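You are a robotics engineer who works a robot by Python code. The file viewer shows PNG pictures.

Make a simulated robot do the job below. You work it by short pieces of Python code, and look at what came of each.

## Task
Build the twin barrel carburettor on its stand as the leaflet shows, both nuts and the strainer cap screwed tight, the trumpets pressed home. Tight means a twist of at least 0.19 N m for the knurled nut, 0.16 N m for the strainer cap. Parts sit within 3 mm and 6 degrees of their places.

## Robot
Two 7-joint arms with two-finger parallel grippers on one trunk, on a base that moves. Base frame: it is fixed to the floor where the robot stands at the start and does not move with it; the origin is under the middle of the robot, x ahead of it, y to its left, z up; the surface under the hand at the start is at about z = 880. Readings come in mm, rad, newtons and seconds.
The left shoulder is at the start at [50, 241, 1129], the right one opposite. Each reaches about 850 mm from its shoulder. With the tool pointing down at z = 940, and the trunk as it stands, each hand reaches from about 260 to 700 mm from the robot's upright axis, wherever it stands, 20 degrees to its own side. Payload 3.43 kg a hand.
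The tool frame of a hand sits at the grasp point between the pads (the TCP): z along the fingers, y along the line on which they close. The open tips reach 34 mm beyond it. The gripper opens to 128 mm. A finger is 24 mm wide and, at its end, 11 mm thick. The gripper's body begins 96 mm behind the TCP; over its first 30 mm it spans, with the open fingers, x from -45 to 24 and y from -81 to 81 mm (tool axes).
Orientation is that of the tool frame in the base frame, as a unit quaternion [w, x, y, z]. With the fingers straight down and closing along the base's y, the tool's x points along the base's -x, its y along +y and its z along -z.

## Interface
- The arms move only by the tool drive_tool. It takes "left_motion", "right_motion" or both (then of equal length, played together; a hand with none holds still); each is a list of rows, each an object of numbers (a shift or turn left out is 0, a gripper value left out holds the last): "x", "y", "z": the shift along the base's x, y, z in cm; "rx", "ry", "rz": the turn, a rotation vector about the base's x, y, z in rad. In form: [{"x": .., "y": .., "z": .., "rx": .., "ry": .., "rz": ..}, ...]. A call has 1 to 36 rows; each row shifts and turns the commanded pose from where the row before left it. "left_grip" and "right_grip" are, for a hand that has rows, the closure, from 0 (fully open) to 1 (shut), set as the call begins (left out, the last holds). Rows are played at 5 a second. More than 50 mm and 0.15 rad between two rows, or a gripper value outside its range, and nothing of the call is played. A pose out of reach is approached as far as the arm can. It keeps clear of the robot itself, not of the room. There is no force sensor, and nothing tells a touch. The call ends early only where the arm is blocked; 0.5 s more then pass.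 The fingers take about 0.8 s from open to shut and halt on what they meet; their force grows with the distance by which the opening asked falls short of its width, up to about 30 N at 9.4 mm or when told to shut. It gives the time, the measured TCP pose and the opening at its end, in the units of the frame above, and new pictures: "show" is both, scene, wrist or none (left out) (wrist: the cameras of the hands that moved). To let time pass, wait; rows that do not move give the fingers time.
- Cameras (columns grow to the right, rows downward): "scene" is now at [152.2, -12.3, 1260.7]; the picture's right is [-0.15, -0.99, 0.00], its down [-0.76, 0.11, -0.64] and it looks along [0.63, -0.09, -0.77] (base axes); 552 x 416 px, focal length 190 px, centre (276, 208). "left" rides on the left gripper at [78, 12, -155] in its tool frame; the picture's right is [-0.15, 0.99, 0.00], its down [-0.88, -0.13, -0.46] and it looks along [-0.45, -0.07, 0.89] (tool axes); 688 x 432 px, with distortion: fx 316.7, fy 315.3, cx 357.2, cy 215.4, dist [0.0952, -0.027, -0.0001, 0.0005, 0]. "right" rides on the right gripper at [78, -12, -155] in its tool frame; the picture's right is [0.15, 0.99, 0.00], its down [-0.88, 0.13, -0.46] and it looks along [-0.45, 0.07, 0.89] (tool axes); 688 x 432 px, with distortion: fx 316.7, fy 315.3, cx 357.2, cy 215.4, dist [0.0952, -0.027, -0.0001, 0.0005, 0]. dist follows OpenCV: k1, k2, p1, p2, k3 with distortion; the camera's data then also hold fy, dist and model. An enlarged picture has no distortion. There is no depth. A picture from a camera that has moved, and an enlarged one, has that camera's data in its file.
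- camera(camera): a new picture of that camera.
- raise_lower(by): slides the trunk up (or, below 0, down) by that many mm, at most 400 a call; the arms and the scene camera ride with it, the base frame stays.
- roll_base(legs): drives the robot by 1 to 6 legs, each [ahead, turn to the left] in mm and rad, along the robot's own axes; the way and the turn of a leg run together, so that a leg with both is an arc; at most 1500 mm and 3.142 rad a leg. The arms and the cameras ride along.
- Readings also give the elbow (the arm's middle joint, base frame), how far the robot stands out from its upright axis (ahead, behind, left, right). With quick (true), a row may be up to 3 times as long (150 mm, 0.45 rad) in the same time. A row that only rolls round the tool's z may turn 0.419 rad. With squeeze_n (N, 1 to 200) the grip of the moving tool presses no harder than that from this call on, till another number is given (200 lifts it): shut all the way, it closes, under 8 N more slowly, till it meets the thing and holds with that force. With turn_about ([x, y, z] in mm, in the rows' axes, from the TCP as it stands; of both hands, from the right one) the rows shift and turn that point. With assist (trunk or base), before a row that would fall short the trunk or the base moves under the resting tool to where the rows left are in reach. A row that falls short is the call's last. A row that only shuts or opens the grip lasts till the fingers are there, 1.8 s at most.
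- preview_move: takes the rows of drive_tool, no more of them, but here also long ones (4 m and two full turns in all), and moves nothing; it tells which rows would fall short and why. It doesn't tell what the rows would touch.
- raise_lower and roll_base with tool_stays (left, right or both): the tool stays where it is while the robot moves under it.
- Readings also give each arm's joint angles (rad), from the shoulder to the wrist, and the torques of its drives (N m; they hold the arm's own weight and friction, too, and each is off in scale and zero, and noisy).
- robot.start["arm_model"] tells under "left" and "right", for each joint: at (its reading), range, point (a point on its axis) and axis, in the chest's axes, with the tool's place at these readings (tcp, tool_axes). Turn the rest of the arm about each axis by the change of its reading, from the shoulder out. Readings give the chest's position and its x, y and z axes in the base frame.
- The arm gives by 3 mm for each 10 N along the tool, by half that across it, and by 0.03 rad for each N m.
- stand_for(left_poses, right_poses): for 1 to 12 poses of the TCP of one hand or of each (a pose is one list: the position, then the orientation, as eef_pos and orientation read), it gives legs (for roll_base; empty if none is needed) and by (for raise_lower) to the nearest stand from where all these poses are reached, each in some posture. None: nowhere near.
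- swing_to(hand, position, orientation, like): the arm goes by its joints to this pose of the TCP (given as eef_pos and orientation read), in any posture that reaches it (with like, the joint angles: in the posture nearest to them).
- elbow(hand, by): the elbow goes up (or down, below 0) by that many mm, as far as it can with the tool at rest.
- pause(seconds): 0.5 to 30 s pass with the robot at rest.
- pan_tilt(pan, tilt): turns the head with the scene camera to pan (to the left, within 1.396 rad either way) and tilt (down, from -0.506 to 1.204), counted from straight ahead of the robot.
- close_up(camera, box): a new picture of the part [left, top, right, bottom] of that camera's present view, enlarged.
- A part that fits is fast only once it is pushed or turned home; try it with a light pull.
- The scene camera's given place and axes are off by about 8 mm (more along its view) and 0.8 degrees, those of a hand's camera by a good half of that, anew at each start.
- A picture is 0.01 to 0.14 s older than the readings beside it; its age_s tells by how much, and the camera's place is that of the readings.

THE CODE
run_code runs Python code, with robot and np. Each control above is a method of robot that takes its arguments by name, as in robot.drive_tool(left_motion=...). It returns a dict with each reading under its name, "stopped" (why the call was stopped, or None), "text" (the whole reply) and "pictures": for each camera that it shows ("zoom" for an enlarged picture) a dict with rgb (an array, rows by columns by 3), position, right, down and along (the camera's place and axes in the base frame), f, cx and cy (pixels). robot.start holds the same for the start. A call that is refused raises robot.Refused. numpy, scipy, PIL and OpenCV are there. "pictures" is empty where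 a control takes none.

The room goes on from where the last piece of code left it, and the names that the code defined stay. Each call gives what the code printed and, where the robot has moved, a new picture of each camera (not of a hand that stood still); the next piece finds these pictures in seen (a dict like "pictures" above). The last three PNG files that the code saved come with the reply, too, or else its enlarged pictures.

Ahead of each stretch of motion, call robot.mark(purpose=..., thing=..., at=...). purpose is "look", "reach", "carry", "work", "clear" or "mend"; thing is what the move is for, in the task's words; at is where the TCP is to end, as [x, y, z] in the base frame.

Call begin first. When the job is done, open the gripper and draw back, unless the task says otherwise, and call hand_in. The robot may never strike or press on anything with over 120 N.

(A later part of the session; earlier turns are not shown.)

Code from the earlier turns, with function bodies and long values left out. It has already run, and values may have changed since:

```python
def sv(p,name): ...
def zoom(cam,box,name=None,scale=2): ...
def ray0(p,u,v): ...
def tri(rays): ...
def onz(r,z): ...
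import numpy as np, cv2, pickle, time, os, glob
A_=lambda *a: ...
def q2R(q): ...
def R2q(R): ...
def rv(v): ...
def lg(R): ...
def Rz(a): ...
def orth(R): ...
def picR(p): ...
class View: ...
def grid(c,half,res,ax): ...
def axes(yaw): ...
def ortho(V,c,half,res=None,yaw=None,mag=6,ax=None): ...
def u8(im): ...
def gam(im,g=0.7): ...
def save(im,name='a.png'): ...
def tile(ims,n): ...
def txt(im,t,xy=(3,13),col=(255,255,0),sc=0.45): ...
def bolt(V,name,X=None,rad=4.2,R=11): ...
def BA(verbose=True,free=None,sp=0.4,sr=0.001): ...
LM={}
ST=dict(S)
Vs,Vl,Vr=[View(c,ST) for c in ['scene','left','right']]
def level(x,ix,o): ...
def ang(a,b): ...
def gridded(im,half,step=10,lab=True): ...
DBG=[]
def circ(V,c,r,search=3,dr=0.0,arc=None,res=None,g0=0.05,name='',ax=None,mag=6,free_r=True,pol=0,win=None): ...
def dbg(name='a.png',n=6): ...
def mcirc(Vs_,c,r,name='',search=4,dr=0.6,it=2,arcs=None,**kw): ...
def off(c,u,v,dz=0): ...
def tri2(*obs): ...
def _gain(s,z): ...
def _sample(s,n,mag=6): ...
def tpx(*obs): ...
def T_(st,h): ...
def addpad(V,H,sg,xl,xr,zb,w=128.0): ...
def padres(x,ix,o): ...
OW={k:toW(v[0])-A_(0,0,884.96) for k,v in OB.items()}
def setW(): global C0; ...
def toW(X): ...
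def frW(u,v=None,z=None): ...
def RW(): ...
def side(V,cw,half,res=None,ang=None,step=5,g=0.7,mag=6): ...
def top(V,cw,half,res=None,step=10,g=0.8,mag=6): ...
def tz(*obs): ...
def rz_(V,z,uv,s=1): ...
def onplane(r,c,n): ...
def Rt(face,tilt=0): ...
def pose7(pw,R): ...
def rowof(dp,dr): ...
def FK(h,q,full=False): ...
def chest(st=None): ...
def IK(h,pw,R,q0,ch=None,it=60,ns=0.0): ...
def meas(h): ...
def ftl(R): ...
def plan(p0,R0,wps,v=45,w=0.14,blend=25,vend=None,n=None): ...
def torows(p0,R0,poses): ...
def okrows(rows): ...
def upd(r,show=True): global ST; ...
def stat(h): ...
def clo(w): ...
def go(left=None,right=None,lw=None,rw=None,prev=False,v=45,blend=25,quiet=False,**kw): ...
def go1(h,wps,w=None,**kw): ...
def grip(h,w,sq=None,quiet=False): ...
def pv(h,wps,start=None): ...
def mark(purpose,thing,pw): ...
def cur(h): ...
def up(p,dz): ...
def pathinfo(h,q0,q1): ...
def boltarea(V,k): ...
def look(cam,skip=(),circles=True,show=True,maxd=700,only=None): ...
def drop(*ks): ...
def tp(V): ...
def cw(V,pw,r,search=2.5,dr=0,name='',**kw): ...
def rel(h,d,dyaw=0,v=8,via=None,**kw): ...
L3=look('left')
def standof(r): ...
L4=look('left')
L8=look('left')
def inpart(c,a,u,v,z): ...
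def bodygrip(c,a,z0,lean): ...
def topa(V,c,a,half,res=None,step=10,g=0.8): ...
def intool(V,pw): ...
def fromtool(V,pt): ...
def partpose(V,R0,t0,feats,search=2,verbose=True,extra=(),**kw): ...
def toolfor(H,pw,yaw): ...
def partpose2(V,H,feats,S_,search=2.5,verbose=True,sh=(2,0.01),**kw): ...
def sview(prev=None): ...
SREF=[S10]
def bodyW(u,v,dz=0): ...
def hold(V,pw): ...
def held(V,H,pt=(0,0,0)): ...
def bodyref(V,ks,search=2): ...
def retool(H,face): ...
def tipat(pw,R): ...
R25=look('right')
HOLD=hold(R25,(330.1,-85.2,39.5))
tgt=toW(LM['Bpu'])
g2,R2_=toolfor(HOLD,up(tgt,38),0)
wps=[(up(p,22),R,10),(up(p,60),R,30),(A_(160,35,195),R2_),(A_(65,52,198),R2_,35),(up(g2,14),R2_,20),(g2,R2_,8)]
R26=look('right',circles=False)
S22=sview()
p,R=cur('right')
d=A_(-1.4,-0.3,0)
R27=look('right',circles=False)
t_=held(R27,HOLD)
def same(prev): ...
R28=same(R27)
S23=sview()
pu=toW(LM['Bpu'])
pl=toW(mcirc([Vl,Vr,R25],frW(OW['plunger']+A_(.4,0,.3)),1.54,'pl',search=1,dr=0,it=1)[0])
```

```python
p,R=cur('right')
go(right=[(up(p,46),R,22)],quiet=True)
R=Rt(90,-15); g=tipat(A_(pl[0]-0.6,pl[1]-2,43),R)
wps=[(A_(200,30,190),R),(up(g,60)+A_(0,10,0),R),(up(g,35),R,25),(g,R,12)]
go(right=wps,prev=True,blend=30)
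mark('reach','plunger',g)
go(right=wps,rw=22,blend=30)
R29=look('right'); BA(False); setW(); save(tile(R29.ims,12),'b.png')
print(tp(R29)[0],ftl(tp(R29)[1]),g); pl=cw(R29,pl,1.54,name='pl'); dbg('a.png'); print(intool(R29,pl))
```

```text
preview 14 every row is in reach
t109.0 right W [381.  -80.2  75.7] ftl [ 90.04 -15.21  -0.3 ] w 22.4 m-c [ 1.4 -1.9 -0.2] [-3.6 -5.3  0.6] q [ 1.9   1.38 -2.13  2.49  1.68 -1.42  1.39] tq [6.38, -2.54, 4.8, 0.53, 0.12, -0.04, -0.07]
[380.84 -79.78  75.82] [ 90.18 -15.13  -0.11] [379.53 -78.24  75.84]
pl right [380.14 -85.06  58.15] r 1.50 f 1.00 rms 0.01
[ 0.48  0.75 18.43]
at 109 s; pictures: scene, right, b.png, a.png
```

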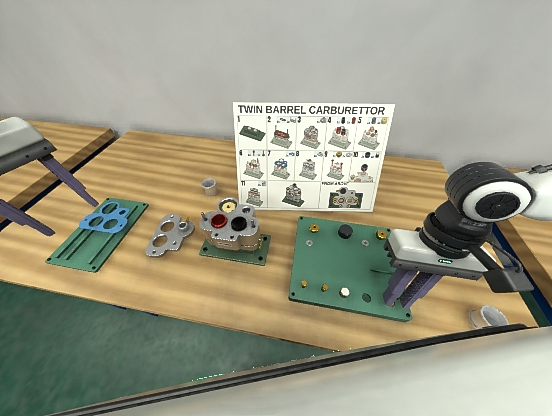

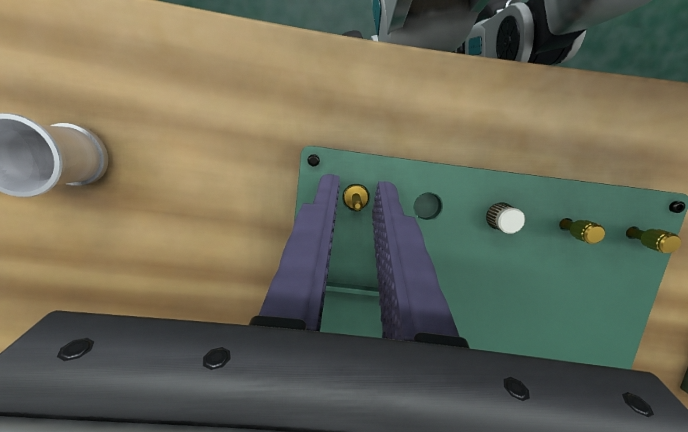

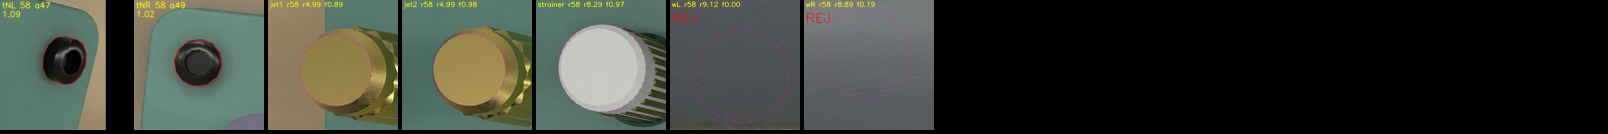

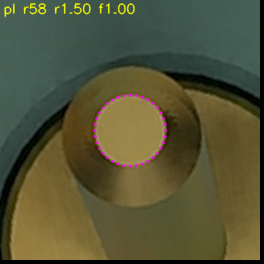

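```python
HOLD=hold(R29,pl); HOLD[1][1]=0
rel('right',(-0.6,0,0),w=11,quiet=True)
grip('right',0,sq=12)
p,R=cur('right'); tgt=toW(LM['Bpu']); print(tgt)
g2,R2_=toolfor(HOLD,up(tgt,47),0); print(g2,ftl(R2_))
mark('carry','plunger',up(g2,-17))
wps=[(up(p,20),R,10),(up(p,55)+A_(0,8,0),R,30),(A_(170,35,195),R2_),(A_(65,52,198),R2_,35),(up(g2,14),R2_,20),(g2,R2_,8)]
go(right=wps,blend=25)
R30=look('right',circles=False); S24=sview()
bodyref(S24,['hR','jL','jR']); bodyref(R30,['hR','hL','jL','jR']); BA(False); setW(); DBG.clear()
print(tp(R30)[0],ftl(tp(R30)[1]),cur('right')[0]); t_=held(R30,HOLD); print('pred top',t_,'target',toW(LM['Bpu']))
cw(R30,t_,1.52,name='tip'); cw(R30,up(t_,-32.1),7.8,name='disc',dr=0.3,arc=(160,380)); dbg('a.png')
save(tile([top(R30,up(t_,-32.1),13,0.05,5),side(S24,up(t_,-30),(15,25),0.08)],3),'c.png')
```

```text
t110.9 right W [379.4 -78.2  76.6] ftl [ 90.02 -15.    -0.15] w 4.7 m-c [0.5 0.1 0.7] [-0.  -2.7  0.3] q [ 1.9   1.37 -2.13  2.49  1.68 -1.42  1.4 ] tq [6.05, -2.71, 4.58, 0.21, 0.21, -0.11, -0.07]
[ 29.68  44.75 112.21]
[ 29.63  50.02 176.88] [ 90.18 -15.13  -0.11]
t114.7 right W [ 31.   49.3 178.2] ftl [ 90.02 -15.    -0.15] w 4.7 m-c [ 1.4 -0.7  1.3] [ 2.2 -0.8 -2.8] q [ 1.85  0.09 -1.82  1.22  2.17 -1.52  1.38] tq [14.86, 0.13, 6.18, -2.43, 0.14, 0.01, -0.01]
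[ 30.45  49.21 176.98] [ 90.19 -15.06  -0.12] [ 29.61  50.02 176.83]
pred top [ 30.51  43.95 159.31] target [ 29.68  44.75 112.21]
tip right [ 30.5   43.57 159.31] r 1.51 f 0.89 rms 0.02
disc right [ 30.94  41.77 127.21] r 7.39 f 0.36 rms 0.04
at 115 s; pictures: scene, right, a.png, c.png
```

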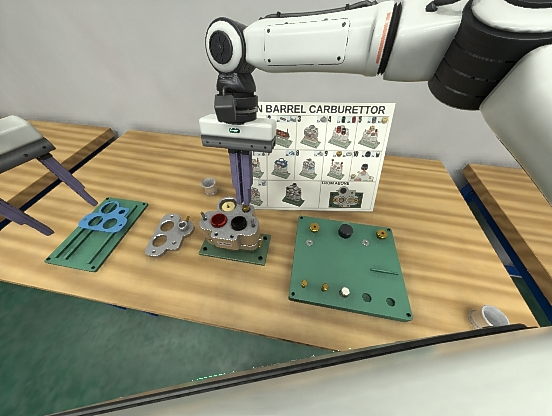

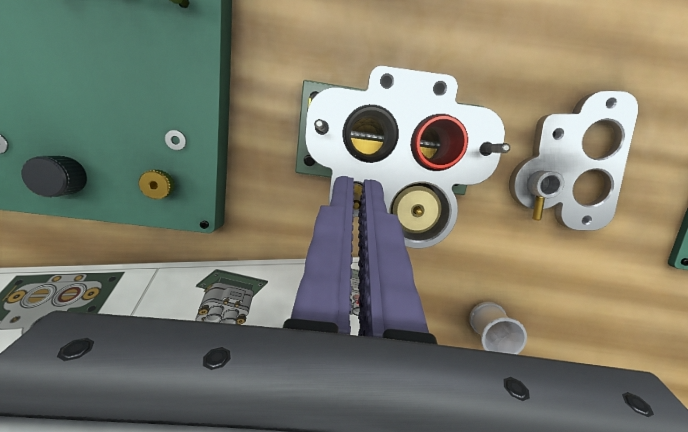

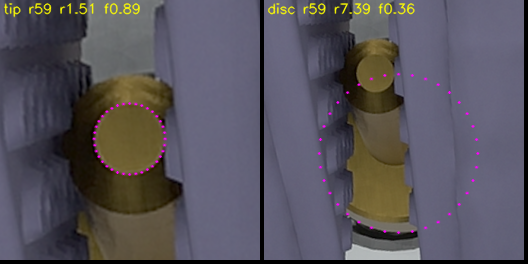

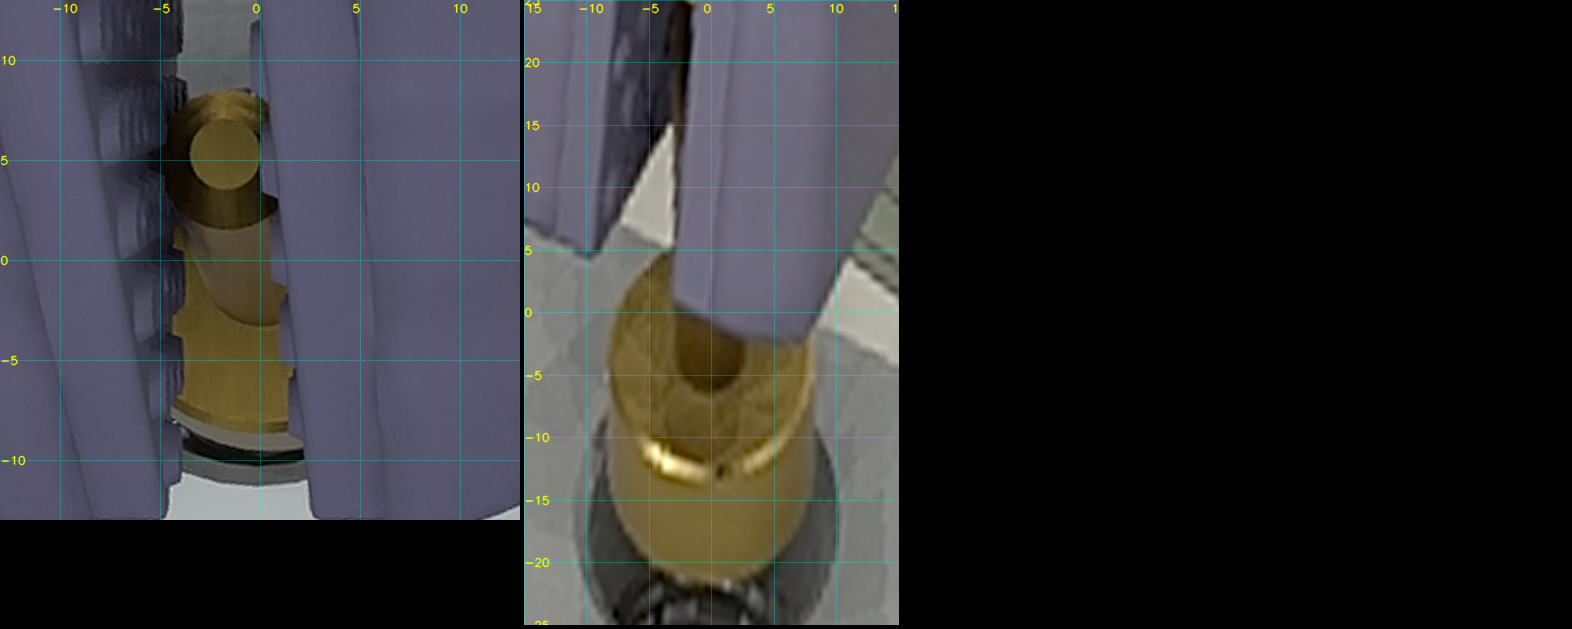

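```python
p,R=cur('right'); d=A_(-0.5,0.85,0)
go(right=[(up(p+d,-3),R,4),(up(p+d,-16),R,4)],blend=0)
R31=look('right',circles=False); bodyref(R31,['hR','hL','jL','jR']); BA(False); setW(); DBG.clear(); S25=sview()
t_=held(R31,HOLD); print(tp(R31)[0],t_); cw(R31,t_,1.52,name='tip'); DBG.clear()
save(tile([top(R31,up(t_,-32.1),13,0.05,5),side(S25,up(t_,-25),(15,25),0.08)],3),'c.png')
```

```text
t116.2 right W [ 31.6  49.2 159.3] ftl [ 90.02 -15.    -0.15] w 4.7 m-c [ 2.5 -1.7 -1.5] [ 2.2 -0.8 -2.8] q [ 1.83  0.09 -1.85  1.23  2.16 -1.48  1.37] tq [14.85, 0.88, 6.06, -2.06, 0.13, -0.02, -0.04]
[ 30.    49.73 160.32] [ 30.07  44.49 142.63]
tip right [ 30.04  44.12 142.63] r 1.51 f 0.90 rms 0.02
at 116 s; pictures: scene, right, c.png
```

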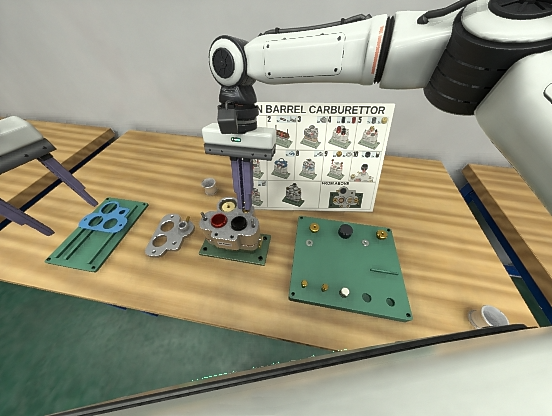

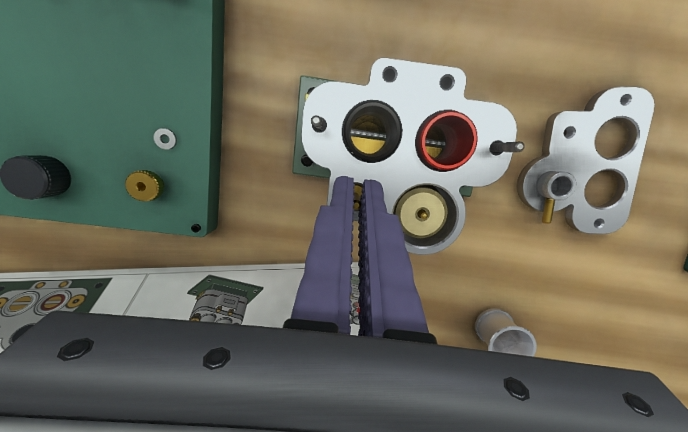

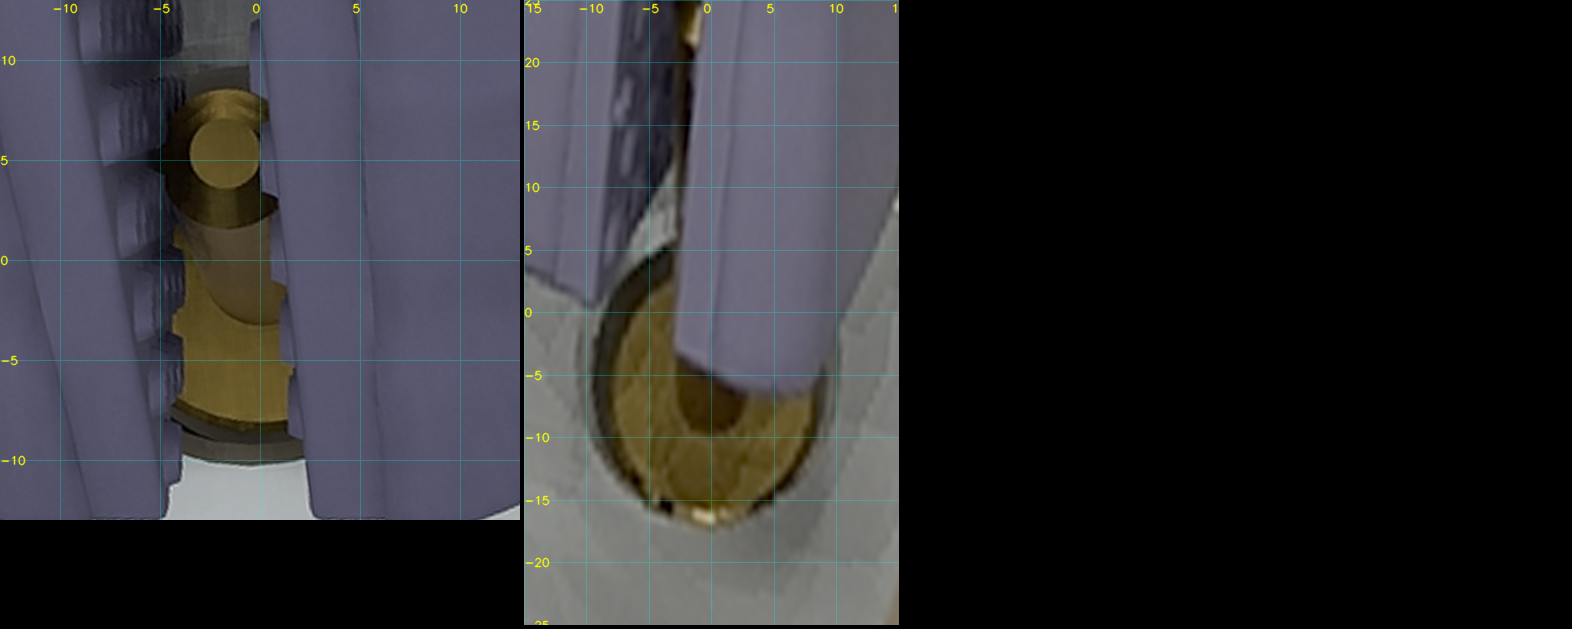

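```python
mark('clear','plunger',(30,50,200))
grip('right',22,quiet=True)
R32=same(R31); c=cw(R32,(30,44.5,142),1.52,name='tip'); cw(R32,(30,44.5,110),7.7,name='disc',dr=0.3)
p,R=cur('right')
go(right=[(up(p,36),R,18)],quiet=True)
j=toW(LM['jet1']); R=Rt(90,-4); g=tipat(A_(j[0]-0.6,j[1]+0.5,j[2]-11),R)
wps=[(A_(120,-20,190),Rt(90,-9)),(up(g,45),R,35),(g,R,12)]
mark('reach','first jet',g)
go(right=wps,rw=26,blend=30)
R33=look('right'); S26=look('scene',skip=['sFL','sFR']); bodyref(S26,['hR','jR','jL']); BA(False); setW(); SREF[0]=S26; save(tile(R33.ims+S26.ims,12),'b.png')
print(tp(R33)[0],ftl(tp(R33)[1]),g,intool(R33,toW(LM['jet1']))); 
X,e=tri([R32.ray(R32.norm(frW(c))),S26.ray(S26.norm(frW(30,44.5,142)))]); dbg('a.png')
save(tile([side(S26,(29.7,44.75,125),(15,25),0.08)],3),'c.png')
```

```text
tip right [ 30.1  44.3 142. ] r 1.51 f 0.96 rms 0.01
disc right [ 30.23  44.29 110.  ] r 7.81 f 0.89 rms 0.02
t120.1 right W [189.8 -83.3  75.5] ftl [90.03 -4.07  0.02] w 26.3 m-c [ 0.3 -1.1  0.4] [-1.2  0.4  0.5] q [ 1.96  0.44 -2.08  2.3   1.69 -1.06  2.05] tq [10.53, 0.01, 5.45, -0.98, 0.02, 0.03, -0.16]
[189.72 -83.45  75.24] [90.18 -4.13  0.23] [189.51 -82.2   75.07] [-0.04 -0.48 23.15]
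at 120 s; pictures: scene, right, b.png, a.png, c.png
```

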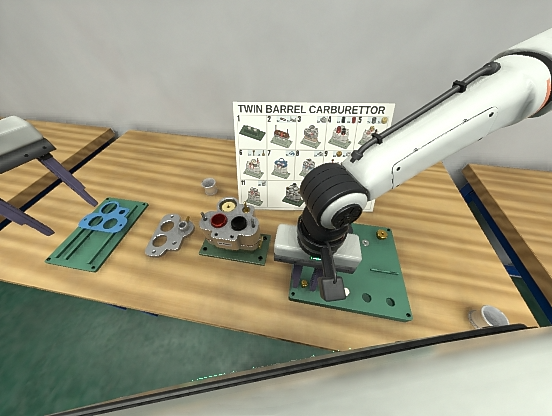

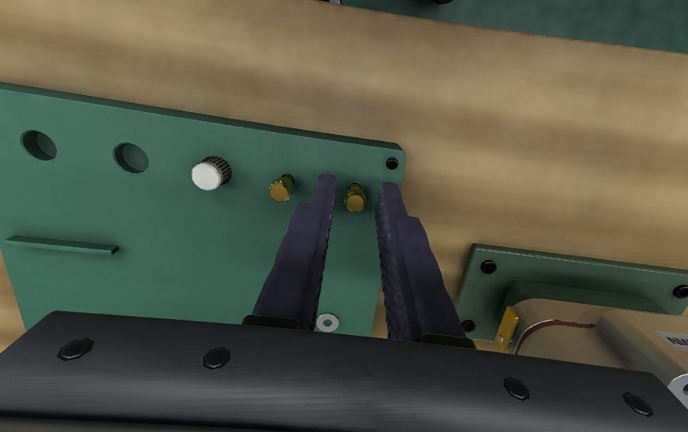

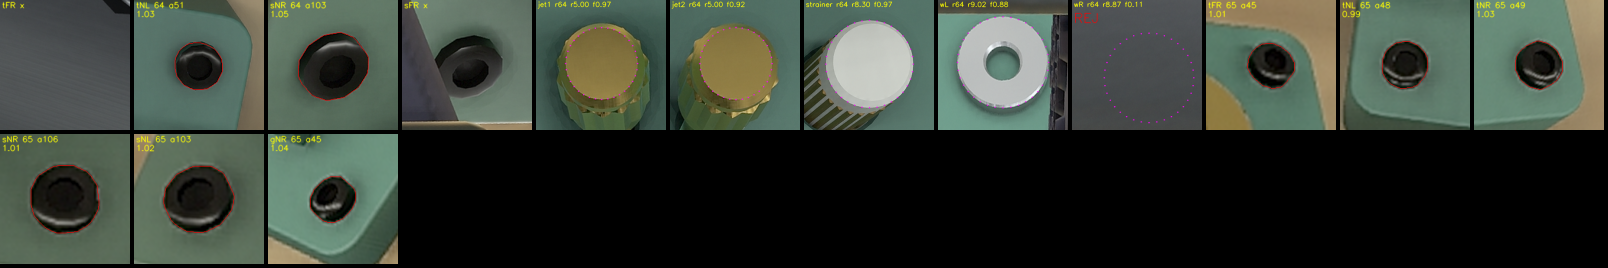

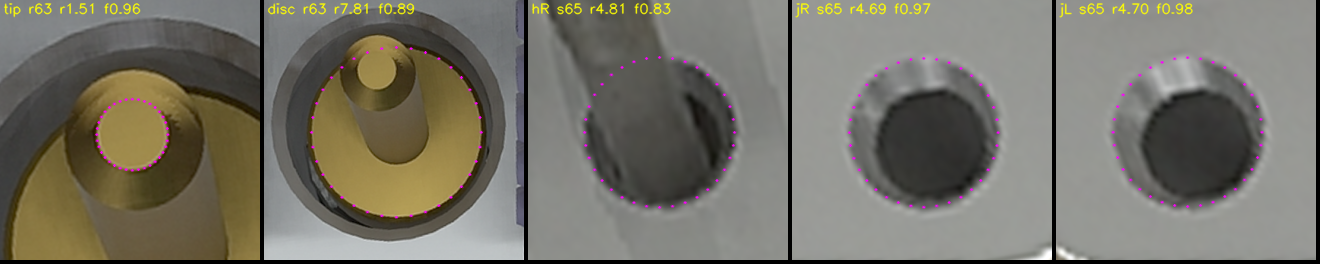

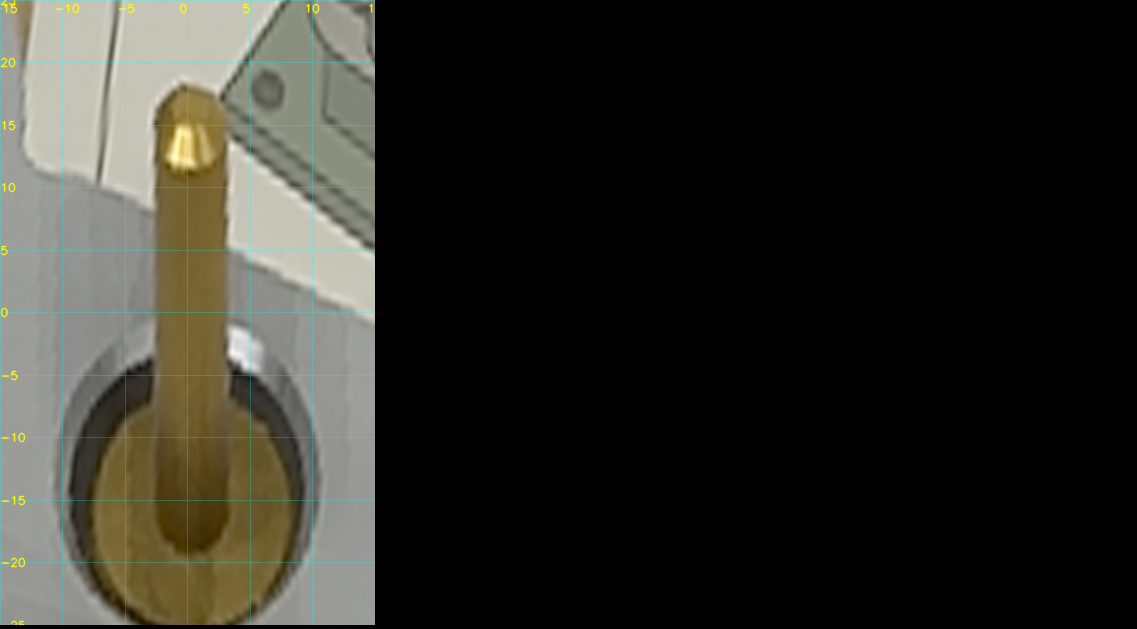

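```python
drop('jet1')
HOLD=hold(R33,toW(LM['jet1'])); HOLD[1][1]=0
grip('right',0,sq=12)
p,R=cur('right'); tgt=toW(LM['BjL']); print(tgt)
g2,R2_=toolfor(HOLD,up(tgt,49),0); print(g2,ftl(R2_))
mark('carry','first jet',up(g2,-35))
wps=[(up(p,25),R,10),(up(p,65),R,30),(A_(90,-65,200),R2_),(A_(20,-45,202),R2_,35),(up(g2,12),R2_,20),(g2,R2_,8)]
go(right=wps,blend=25)
R34=look('right',circles=False); S27=sview()
bodyref(S27,['hR','jR']); bodyref(R34,['hR','hL','jR']); BA(False); setW(); DBG.clear()
print(tp(R34)[0],ftl(tp(R34)[1]),cur('right')[0]); t_=held(R34,HOLD); print('pred top',t_,'target',toW(LM['BjL']))
cw(R34,t_,5.0,name='top'); dbg('a.png')
save(tile([top(R34,up(t_,-40),13,0.05,5),side(S27,up(t_,-35),(15,25),0.08)],3),'c.png')
```

```text
t121.4 right W [190.3 -82.1  75.3] ftl [90.04 -3.9  -0.3 ] w 10.9 m-c [0.8 0.1 0.2] [ 1.7 -5.2  0.7] q [ 1.96  0.44 -2.08  2.3   1.7  -1.06  2.05] tq [10.47, 0.21, 5.23, -0.59, -0.04, 0.02, -0.08]
[-16.73 -34.63 112.3 ]
[-16.64 -33.   184.39] [90.18 -4.13  0.23]
t124.4 right W [-15.9 -33.4 184.9] ftl [90.5  -4.2   0.14] w 10.9 m-c [ 0.7 -0.4  0.5] [-1.2 -1.6  5.6] q [ 1.97 -0.06 -1.81  1.43  2.09 -1.38  1.7 ] tq [13.5, 2.35, 6.53, -2.92, -0.05, 0.07, 0.01]
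[-16.03 -33.59 183.92] [90.62 -4.2   0.1 ] [-16.65 -33.02 184.37]
pred top [-16.05 -35.24 160.83] target [-16.73 -34.63 112.3 ]
top right [-16.02 -35.68 160.83] r 5.00 f 0.84 rms 0.02
at 124 s; pictures: scene, right, a.png, c.png
```

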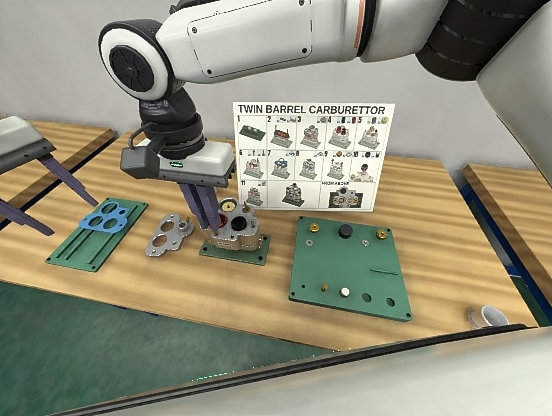

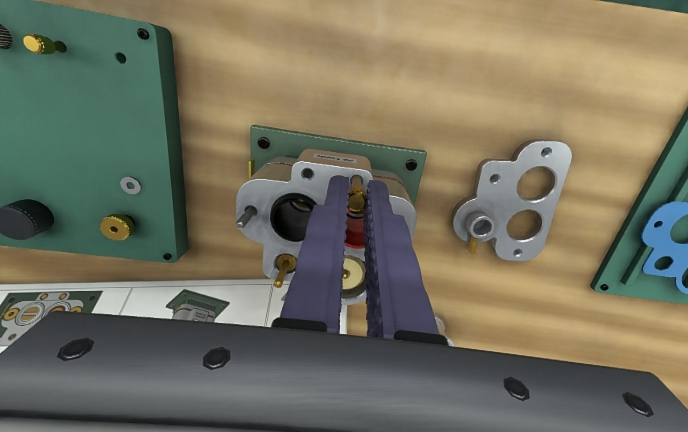

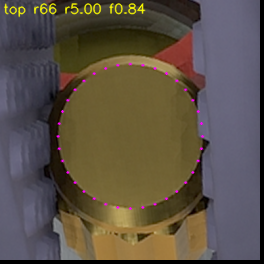

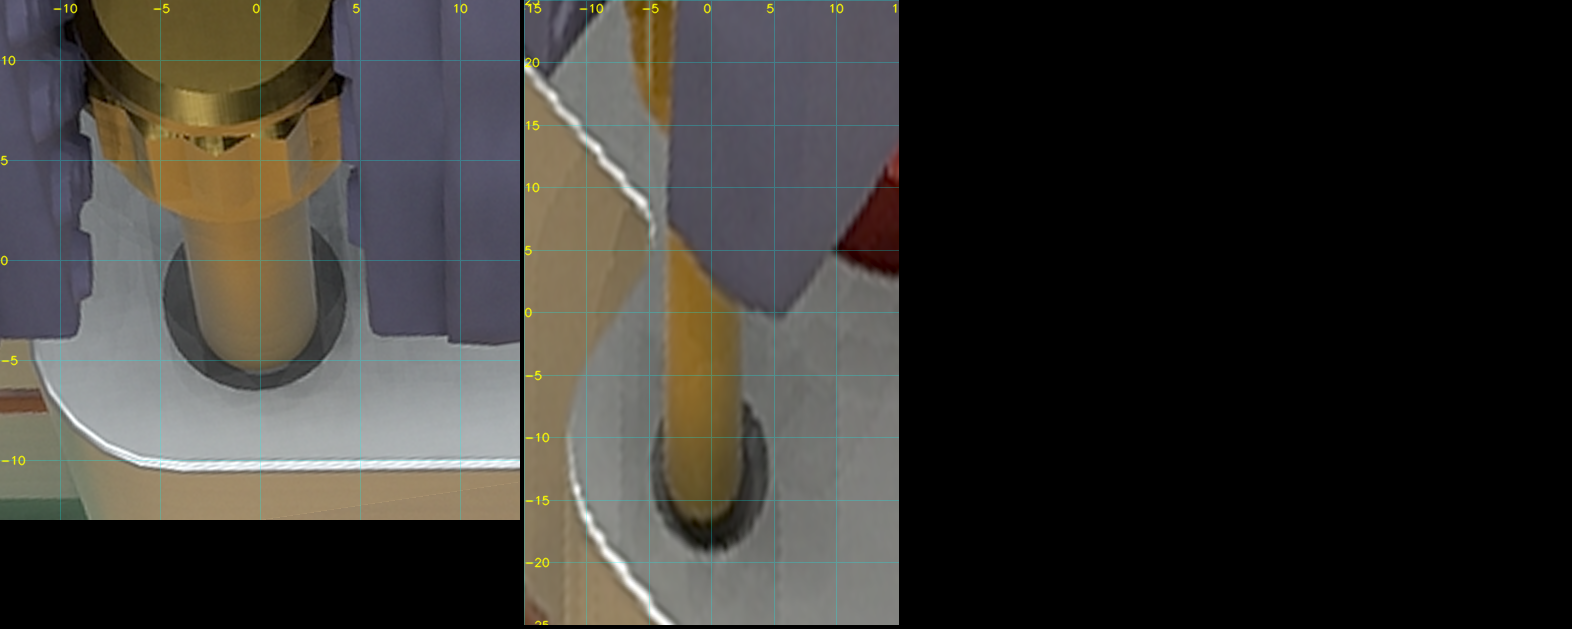

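```python
p,R=cur('right'); d=A_(-0.3,0.9,0)
go(right=[(up(p+d,-0.3),R,2),(up(p+d,-8),R,4),(up(p+d,-28),R,7),(up(p+d,-34),R,4)],blend=0)
R35=look('right',circles=False); bodyref(R35,['hR','hL','jR']); BA(False); setW(); DBG.clear(); S28=sview()
t_=held(R35,HOLD); print(tp(R35)[0],t_); cw(R35,t_,5.0,name='top'); DBG.clear()
save(tile([top(R35,up(t_,-14),13,0.05,5),side(S28,up(t_,-8),(15,20),0.08)],3),'c.png')
```

```text
t126.3 right W [-16.8 -34.5 150.5] ftl [90.61 -4.07  0.04] w 10.9 m-c [ 0.2 -2.4  0.1] [ 1.1 -3.2  7.6] q [ 1.93 -0.07 -1.86  1.45  2.05 -1.31  1.71] tq [13.05, 1.8, 6.19, -2.47, 0.0, 0.05, -0.06]
[-16.36 -33.12 149.96] [-16.41 -34.76 126.87]
top right [-16.39 -35.17 126.87] r 5.00 f 0.90 rms 0.02
at 126 s; pictures: scene, right, c.png
```

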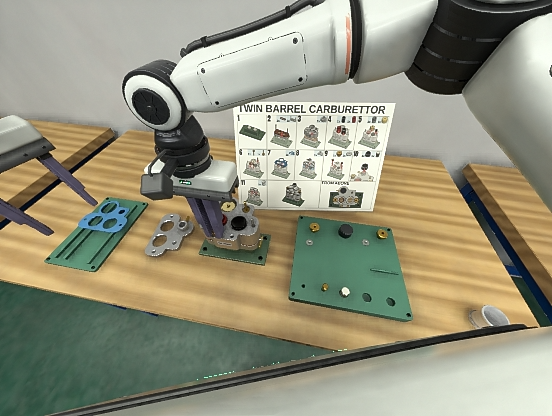

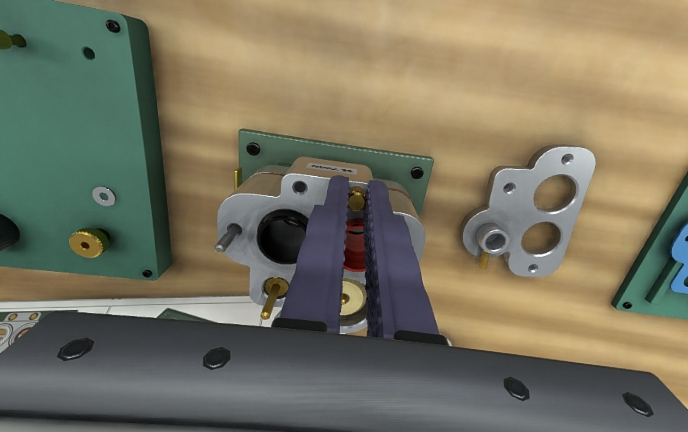

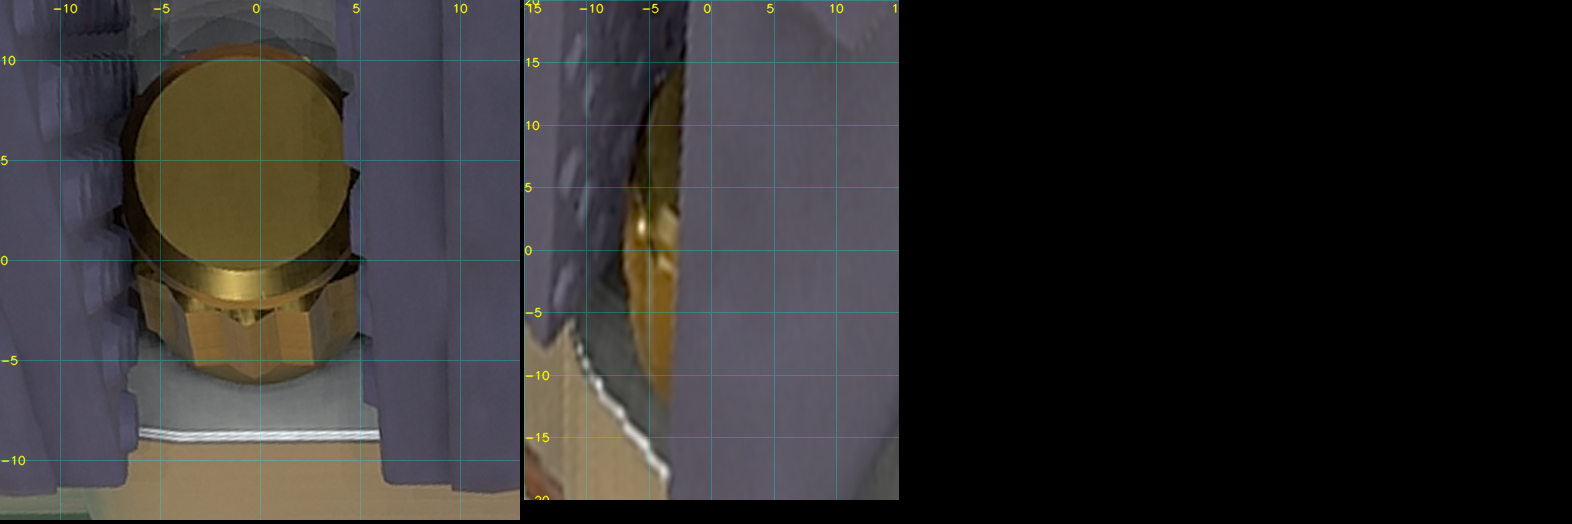

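```python
mark('clear','first jet',(-16,-33,190))
grip('right',22,quiet=True)
R36=same(R35); c1=cw(R36,(-16.5,-35,126.3),5.0,name='top')
p,R=cur('right')
go(right=[(up(p,36),R,18)],quiet=True)
j=toW(LM['jet2']); R=Rt(90,-4); g=tipat(A_(j[0]-0.3,j[1]+0.5,j[2]-11),R)
wps=[(A_(130,-65,183),R),(up(g,45),R,35),(g,R,12)]
mark('reach','second jet',g)
go(right=wps,rw=26,blend=30)
R37=look('right'); S29=look('scene',skip=['sFL','sFR']); bodyref(S29,['hR','jR']); BA(False); setW(); SREF[0]=S29; save(tile(R37.ims+S29.ims,12),'b.png')
print(tp(R37)[0],ftl(tp(R37)[1]),g,intool(R37,toW(LM['jet2']))); 
mcirc([R36,S29],frW(c1),5.0,'jetL',search=1.5,dr=0,it=1); dbg('a.png')
```

```text
top right [-16.48 -35.3  126.3 ] r 4.97 f 0.99 rms 0.01
t130.6 right W [235.3 -83.7  75.2] ftl [90.03 -4.16 -0.11] w 25.9 m-c [ 0.5 -1.4  0.1] [-2.9 -1.9  0.6] q [ 1.97  0.61 -2.13  2.42  1.63 -1.09  2.02] tq [9.27, -1.54, 4.86, -0.54, -0.07, 0.04, -0.04]
[236.2  -83.38  75.11] [90.15 -4.23 -0.12] [234.83 -82.22  75.09] [-0.    1.12 22.98]
jetL [ 448.48   92.46 1006.17] W [-16.37 -35.14 126.35] r 5.12 [4.97, 5.26] miss [0.19 0.19] f [0.99, 0.64]
at 131 s; pictures: scene, right, b.png, a.png
```

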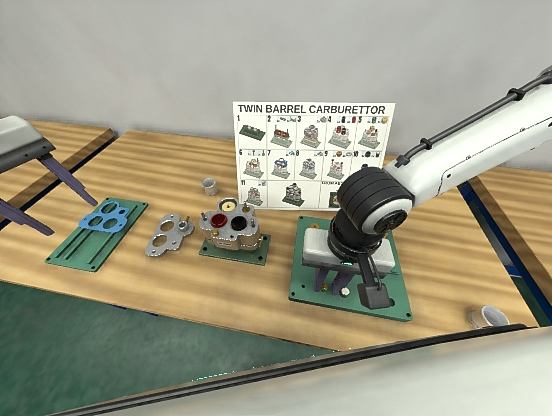

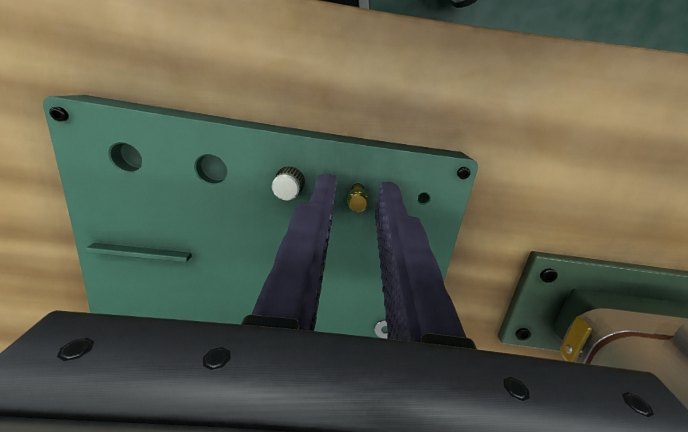

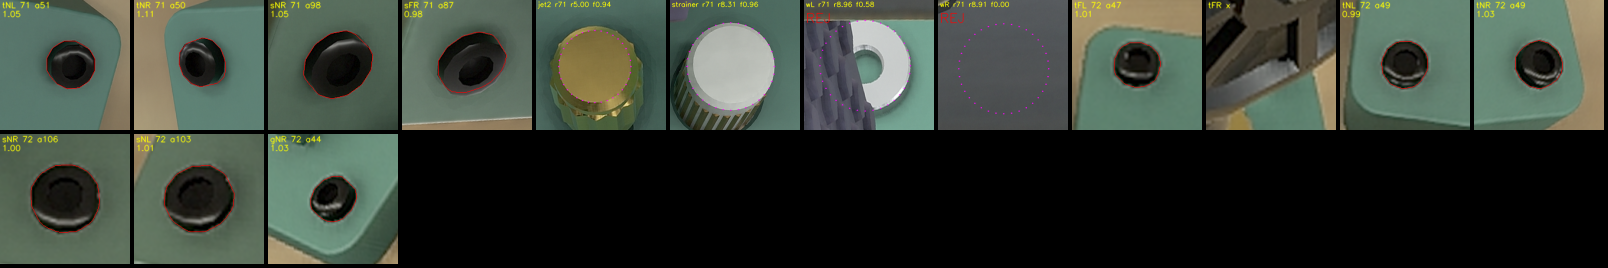

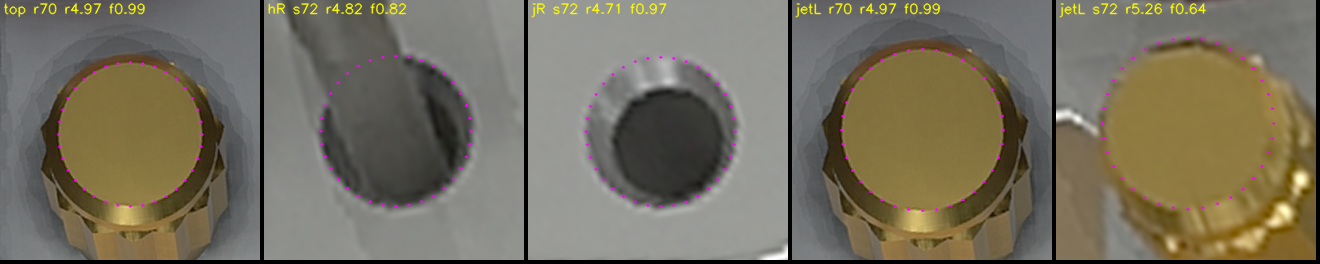

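```python
drop('jet2')
HOLD=hold(R37,toW(LM['jet2'])); HOLD[1][1]=0
rel('right',(-1.0,0,0),w=17,quiet=True)
grip('right',0,sq=12)
p,R=cur('right'); tgt=toW(LM['BjR']); print(tgt)
g2,R2_=toolfor(HOLD,up(tgt,54),0); g2+=A_(-0.5,0.6,0); print(g2,ftl(R2_))
mark('carry','second jet',up(g2,-40))
wps=[(up(p,28),R,10),(up(p,70),R,30),(A_(120,-65,204),R2_),(A_(50,-45,206),R2_,35),(up(g2,12),R2_,20),(g2,R2_,8)]
go(right=wps,blend=25)
R38=look('right',circles=False); S30=sview()
bodyref(S30,['hR']); bodyref(R38,['hR','hL']); BA(False); setW(); DBG.clear()
print(tp(R38)[0],ftl(tp(R38)[1]),cur('right')[0]); t_=held(R38,HOLD); print('pred top',t_,'target',toW(LM['BjR']))
cw(R38,t_,5.0,name='top'); cw(R38,up(t_,-47.4),3.0,1.5,name='end',arc=(190,350),free_r=False); dbg('a.png')
save(tile([top(R38,up(t_,-47.4),13,0.05,5),side(S30,up(t_,-47.4),(15,25),0.08)],3),'c.png')
```

```text
t132.1 right W [235.1 -84.2  75.6] ftl [90.04 -4.16 -0.11] w 11.2 m-c [ 1.3 -1.9  0.5] [-2.9 -1.9  0.6] q [ 1.97  0.61 -2.13  2.42  1.63 -1.09  2.02] tq [9.63, -0.93, 4.92, -0.51, -0.01, -0.03, -0.04]
[ 19.27 -34.37 112.26]
[ 18.72 -32.08 189.18] [90.15 -4.23 -0.12]
t135.4 right W [ 19.6 -33.5 189.4] ftl [90.04 -4.28 -0.13] w 11.2 m-c [ 0.9 -1.5  0.2] [-0.9 -0.1 -2. ] q [ 2.03  0.04 -1.83  1.58  2.11 -1.34  1.73] tq [12.98, 1.88, 6.23, -2.8, -0.02, 0.01, -0.04]
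[ 19.57 -33.39 189.15] [90.15 -4.17 -0.19] [ 18.72 -32.08 189.18]
pred top [ 19.65 -35.06 166.22] target [ 19.27 -34.37 112.26]
top right [ 19.59 -34.67 166.22] r 5.00 f 0.87 rms 0.02
end right [ 19.85 -34.64 118.82] r 3.00 f 1.00 rms 0.03
at 135 s; pictures: scene, right, a.png, c.png
```

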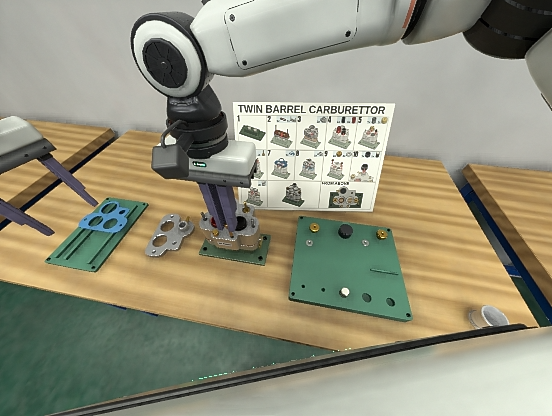

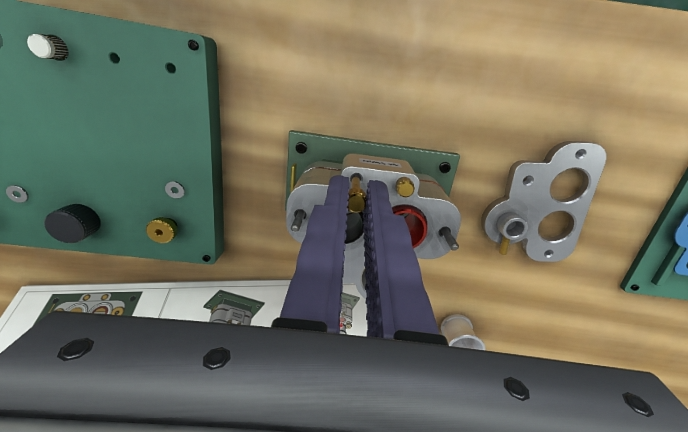

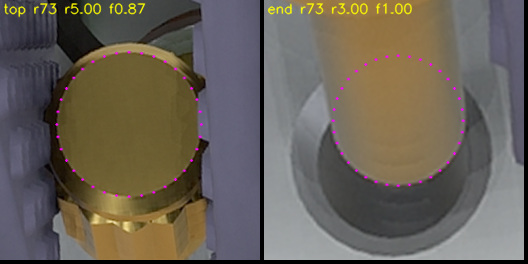

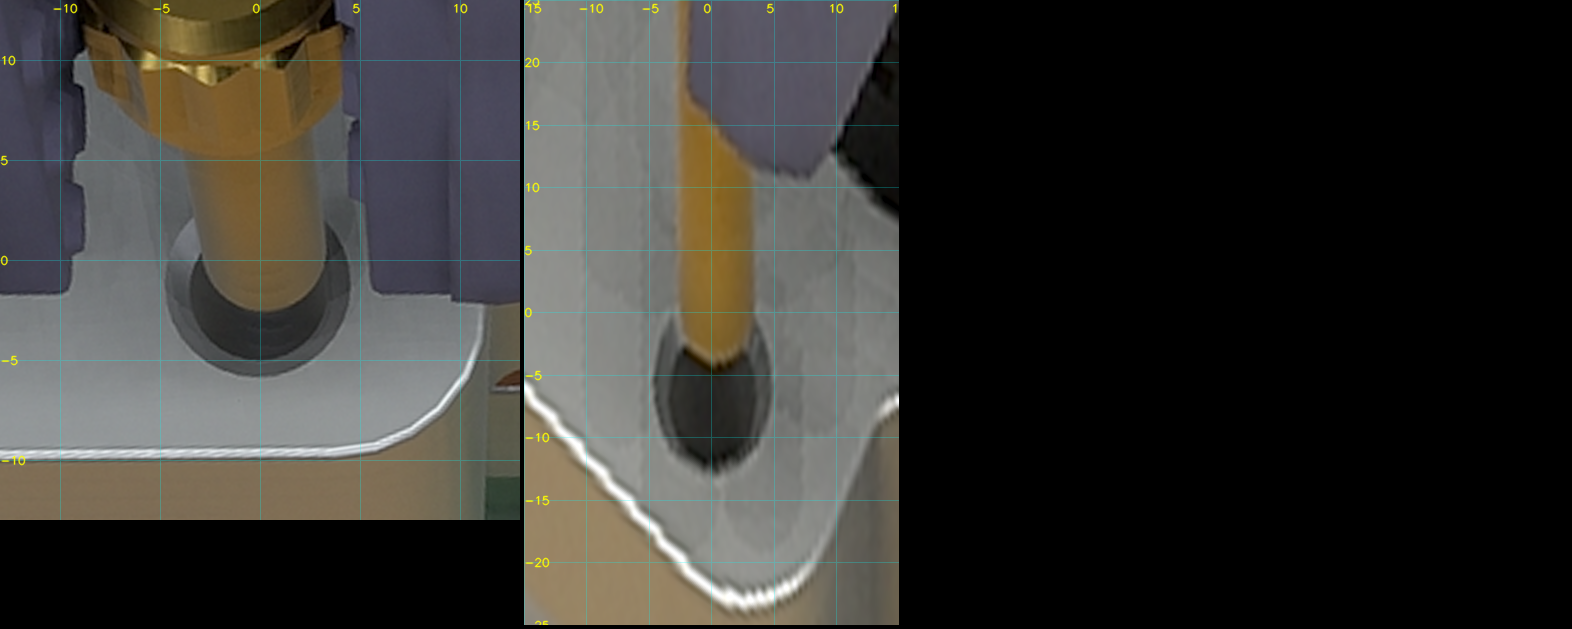

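```python
p,R=cur('right'); d=A_(-0.35,0.15,0)
go(right=[(up(p+d,-3),R,3),(up(p+d,-13),R,4),(up(p+d,-33),R,7),(up(p+d,-39.5),R,4)],blend=0)
R39=look('right',circles=False); bodyref(R39,['hR','hL']); BA(False); setW(); DBG.clear()
t_=held(R39,HOLD); print(tp(R39)[0],t_); cw(R39,t_,5.0,name='top')
for k,(u,v,r_) in {'L':(-425.6,-3.5,18.7),'R':(-377.6,-3.5,18.7),'hR':(-343.6,-3.5,3.65),'pu':(-372.6,40.5,8.7),'ch':(-421.6,47.5,21.9)}.items():
    mcirc([L3,L4,L8],frW(u,v,17.6),r_,k,search=1.5,dr=0.3,it=1)
dbg('a.png')
save(tile([top(L4,(-401.6,16.5,17.9),(75,65),0.15),side(S29,(-401.6,-30.5,17),(30,15),0.1,0)],3),'c.png')
```

```text
t137.5 right W [ 18.8 -33.8 149.8] ftl [90.04 -4.15 -0.22] w 11.2 m-c [ 0.5 -1.9  0.1] [ 1.4 -1.7 -1.9] q [ 1.96  0.03 -1.88  1.6   2.05 -1.28  1.75] tq [13.02, 1.22, 6.14, -2.37, -0.05, 0.04, 0.01]
[ 18.83 -33.18 149.67] [ 18.91 -34.83 126.75]
top right [ 18.85 -34.43 126.75] r 5.01 f 0.91 rms 0.02
L [610.79 470.1  897.41] W [-426.16   -3.23   17.6 ] r 18.53 [18.81, 18.29, 18.5] miss [0.13 0.25 0.25] f [0.52, 0.28, 0.51]
R [595.01 424.6  897.64] W [-378.     -3.5    17.83] r 18.68 [18.76, 18.61, 18.72] miss [0.08 0.23 0.24] f [0.88, 0.7, 0.45]
hR [583.41 392.44 898.85] W [-343.83   -4.1    19.04] r 3.46 [3.67, 3.44, 3.35] miss [0.12 0.11 0.03] f [0.9, 0.53, 0.44]
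pu [634.45 405.64 898.37] W [-372.78   39.95   18.56] r 8.67 [8.97, 8.68, 8.46] miss [0.14 0.13 0.05] f [0.95, 0.54, 0.41]
ch [657.91 449.94 897.32] W [-422.27   47.88   17.51] r 21.91 [21.98, 21.86, 21.87] miss [0.11 0.07 0.05] f [0.95, 0.75, 0.67]
at 138 s; pictures: scene, right, a.png
```

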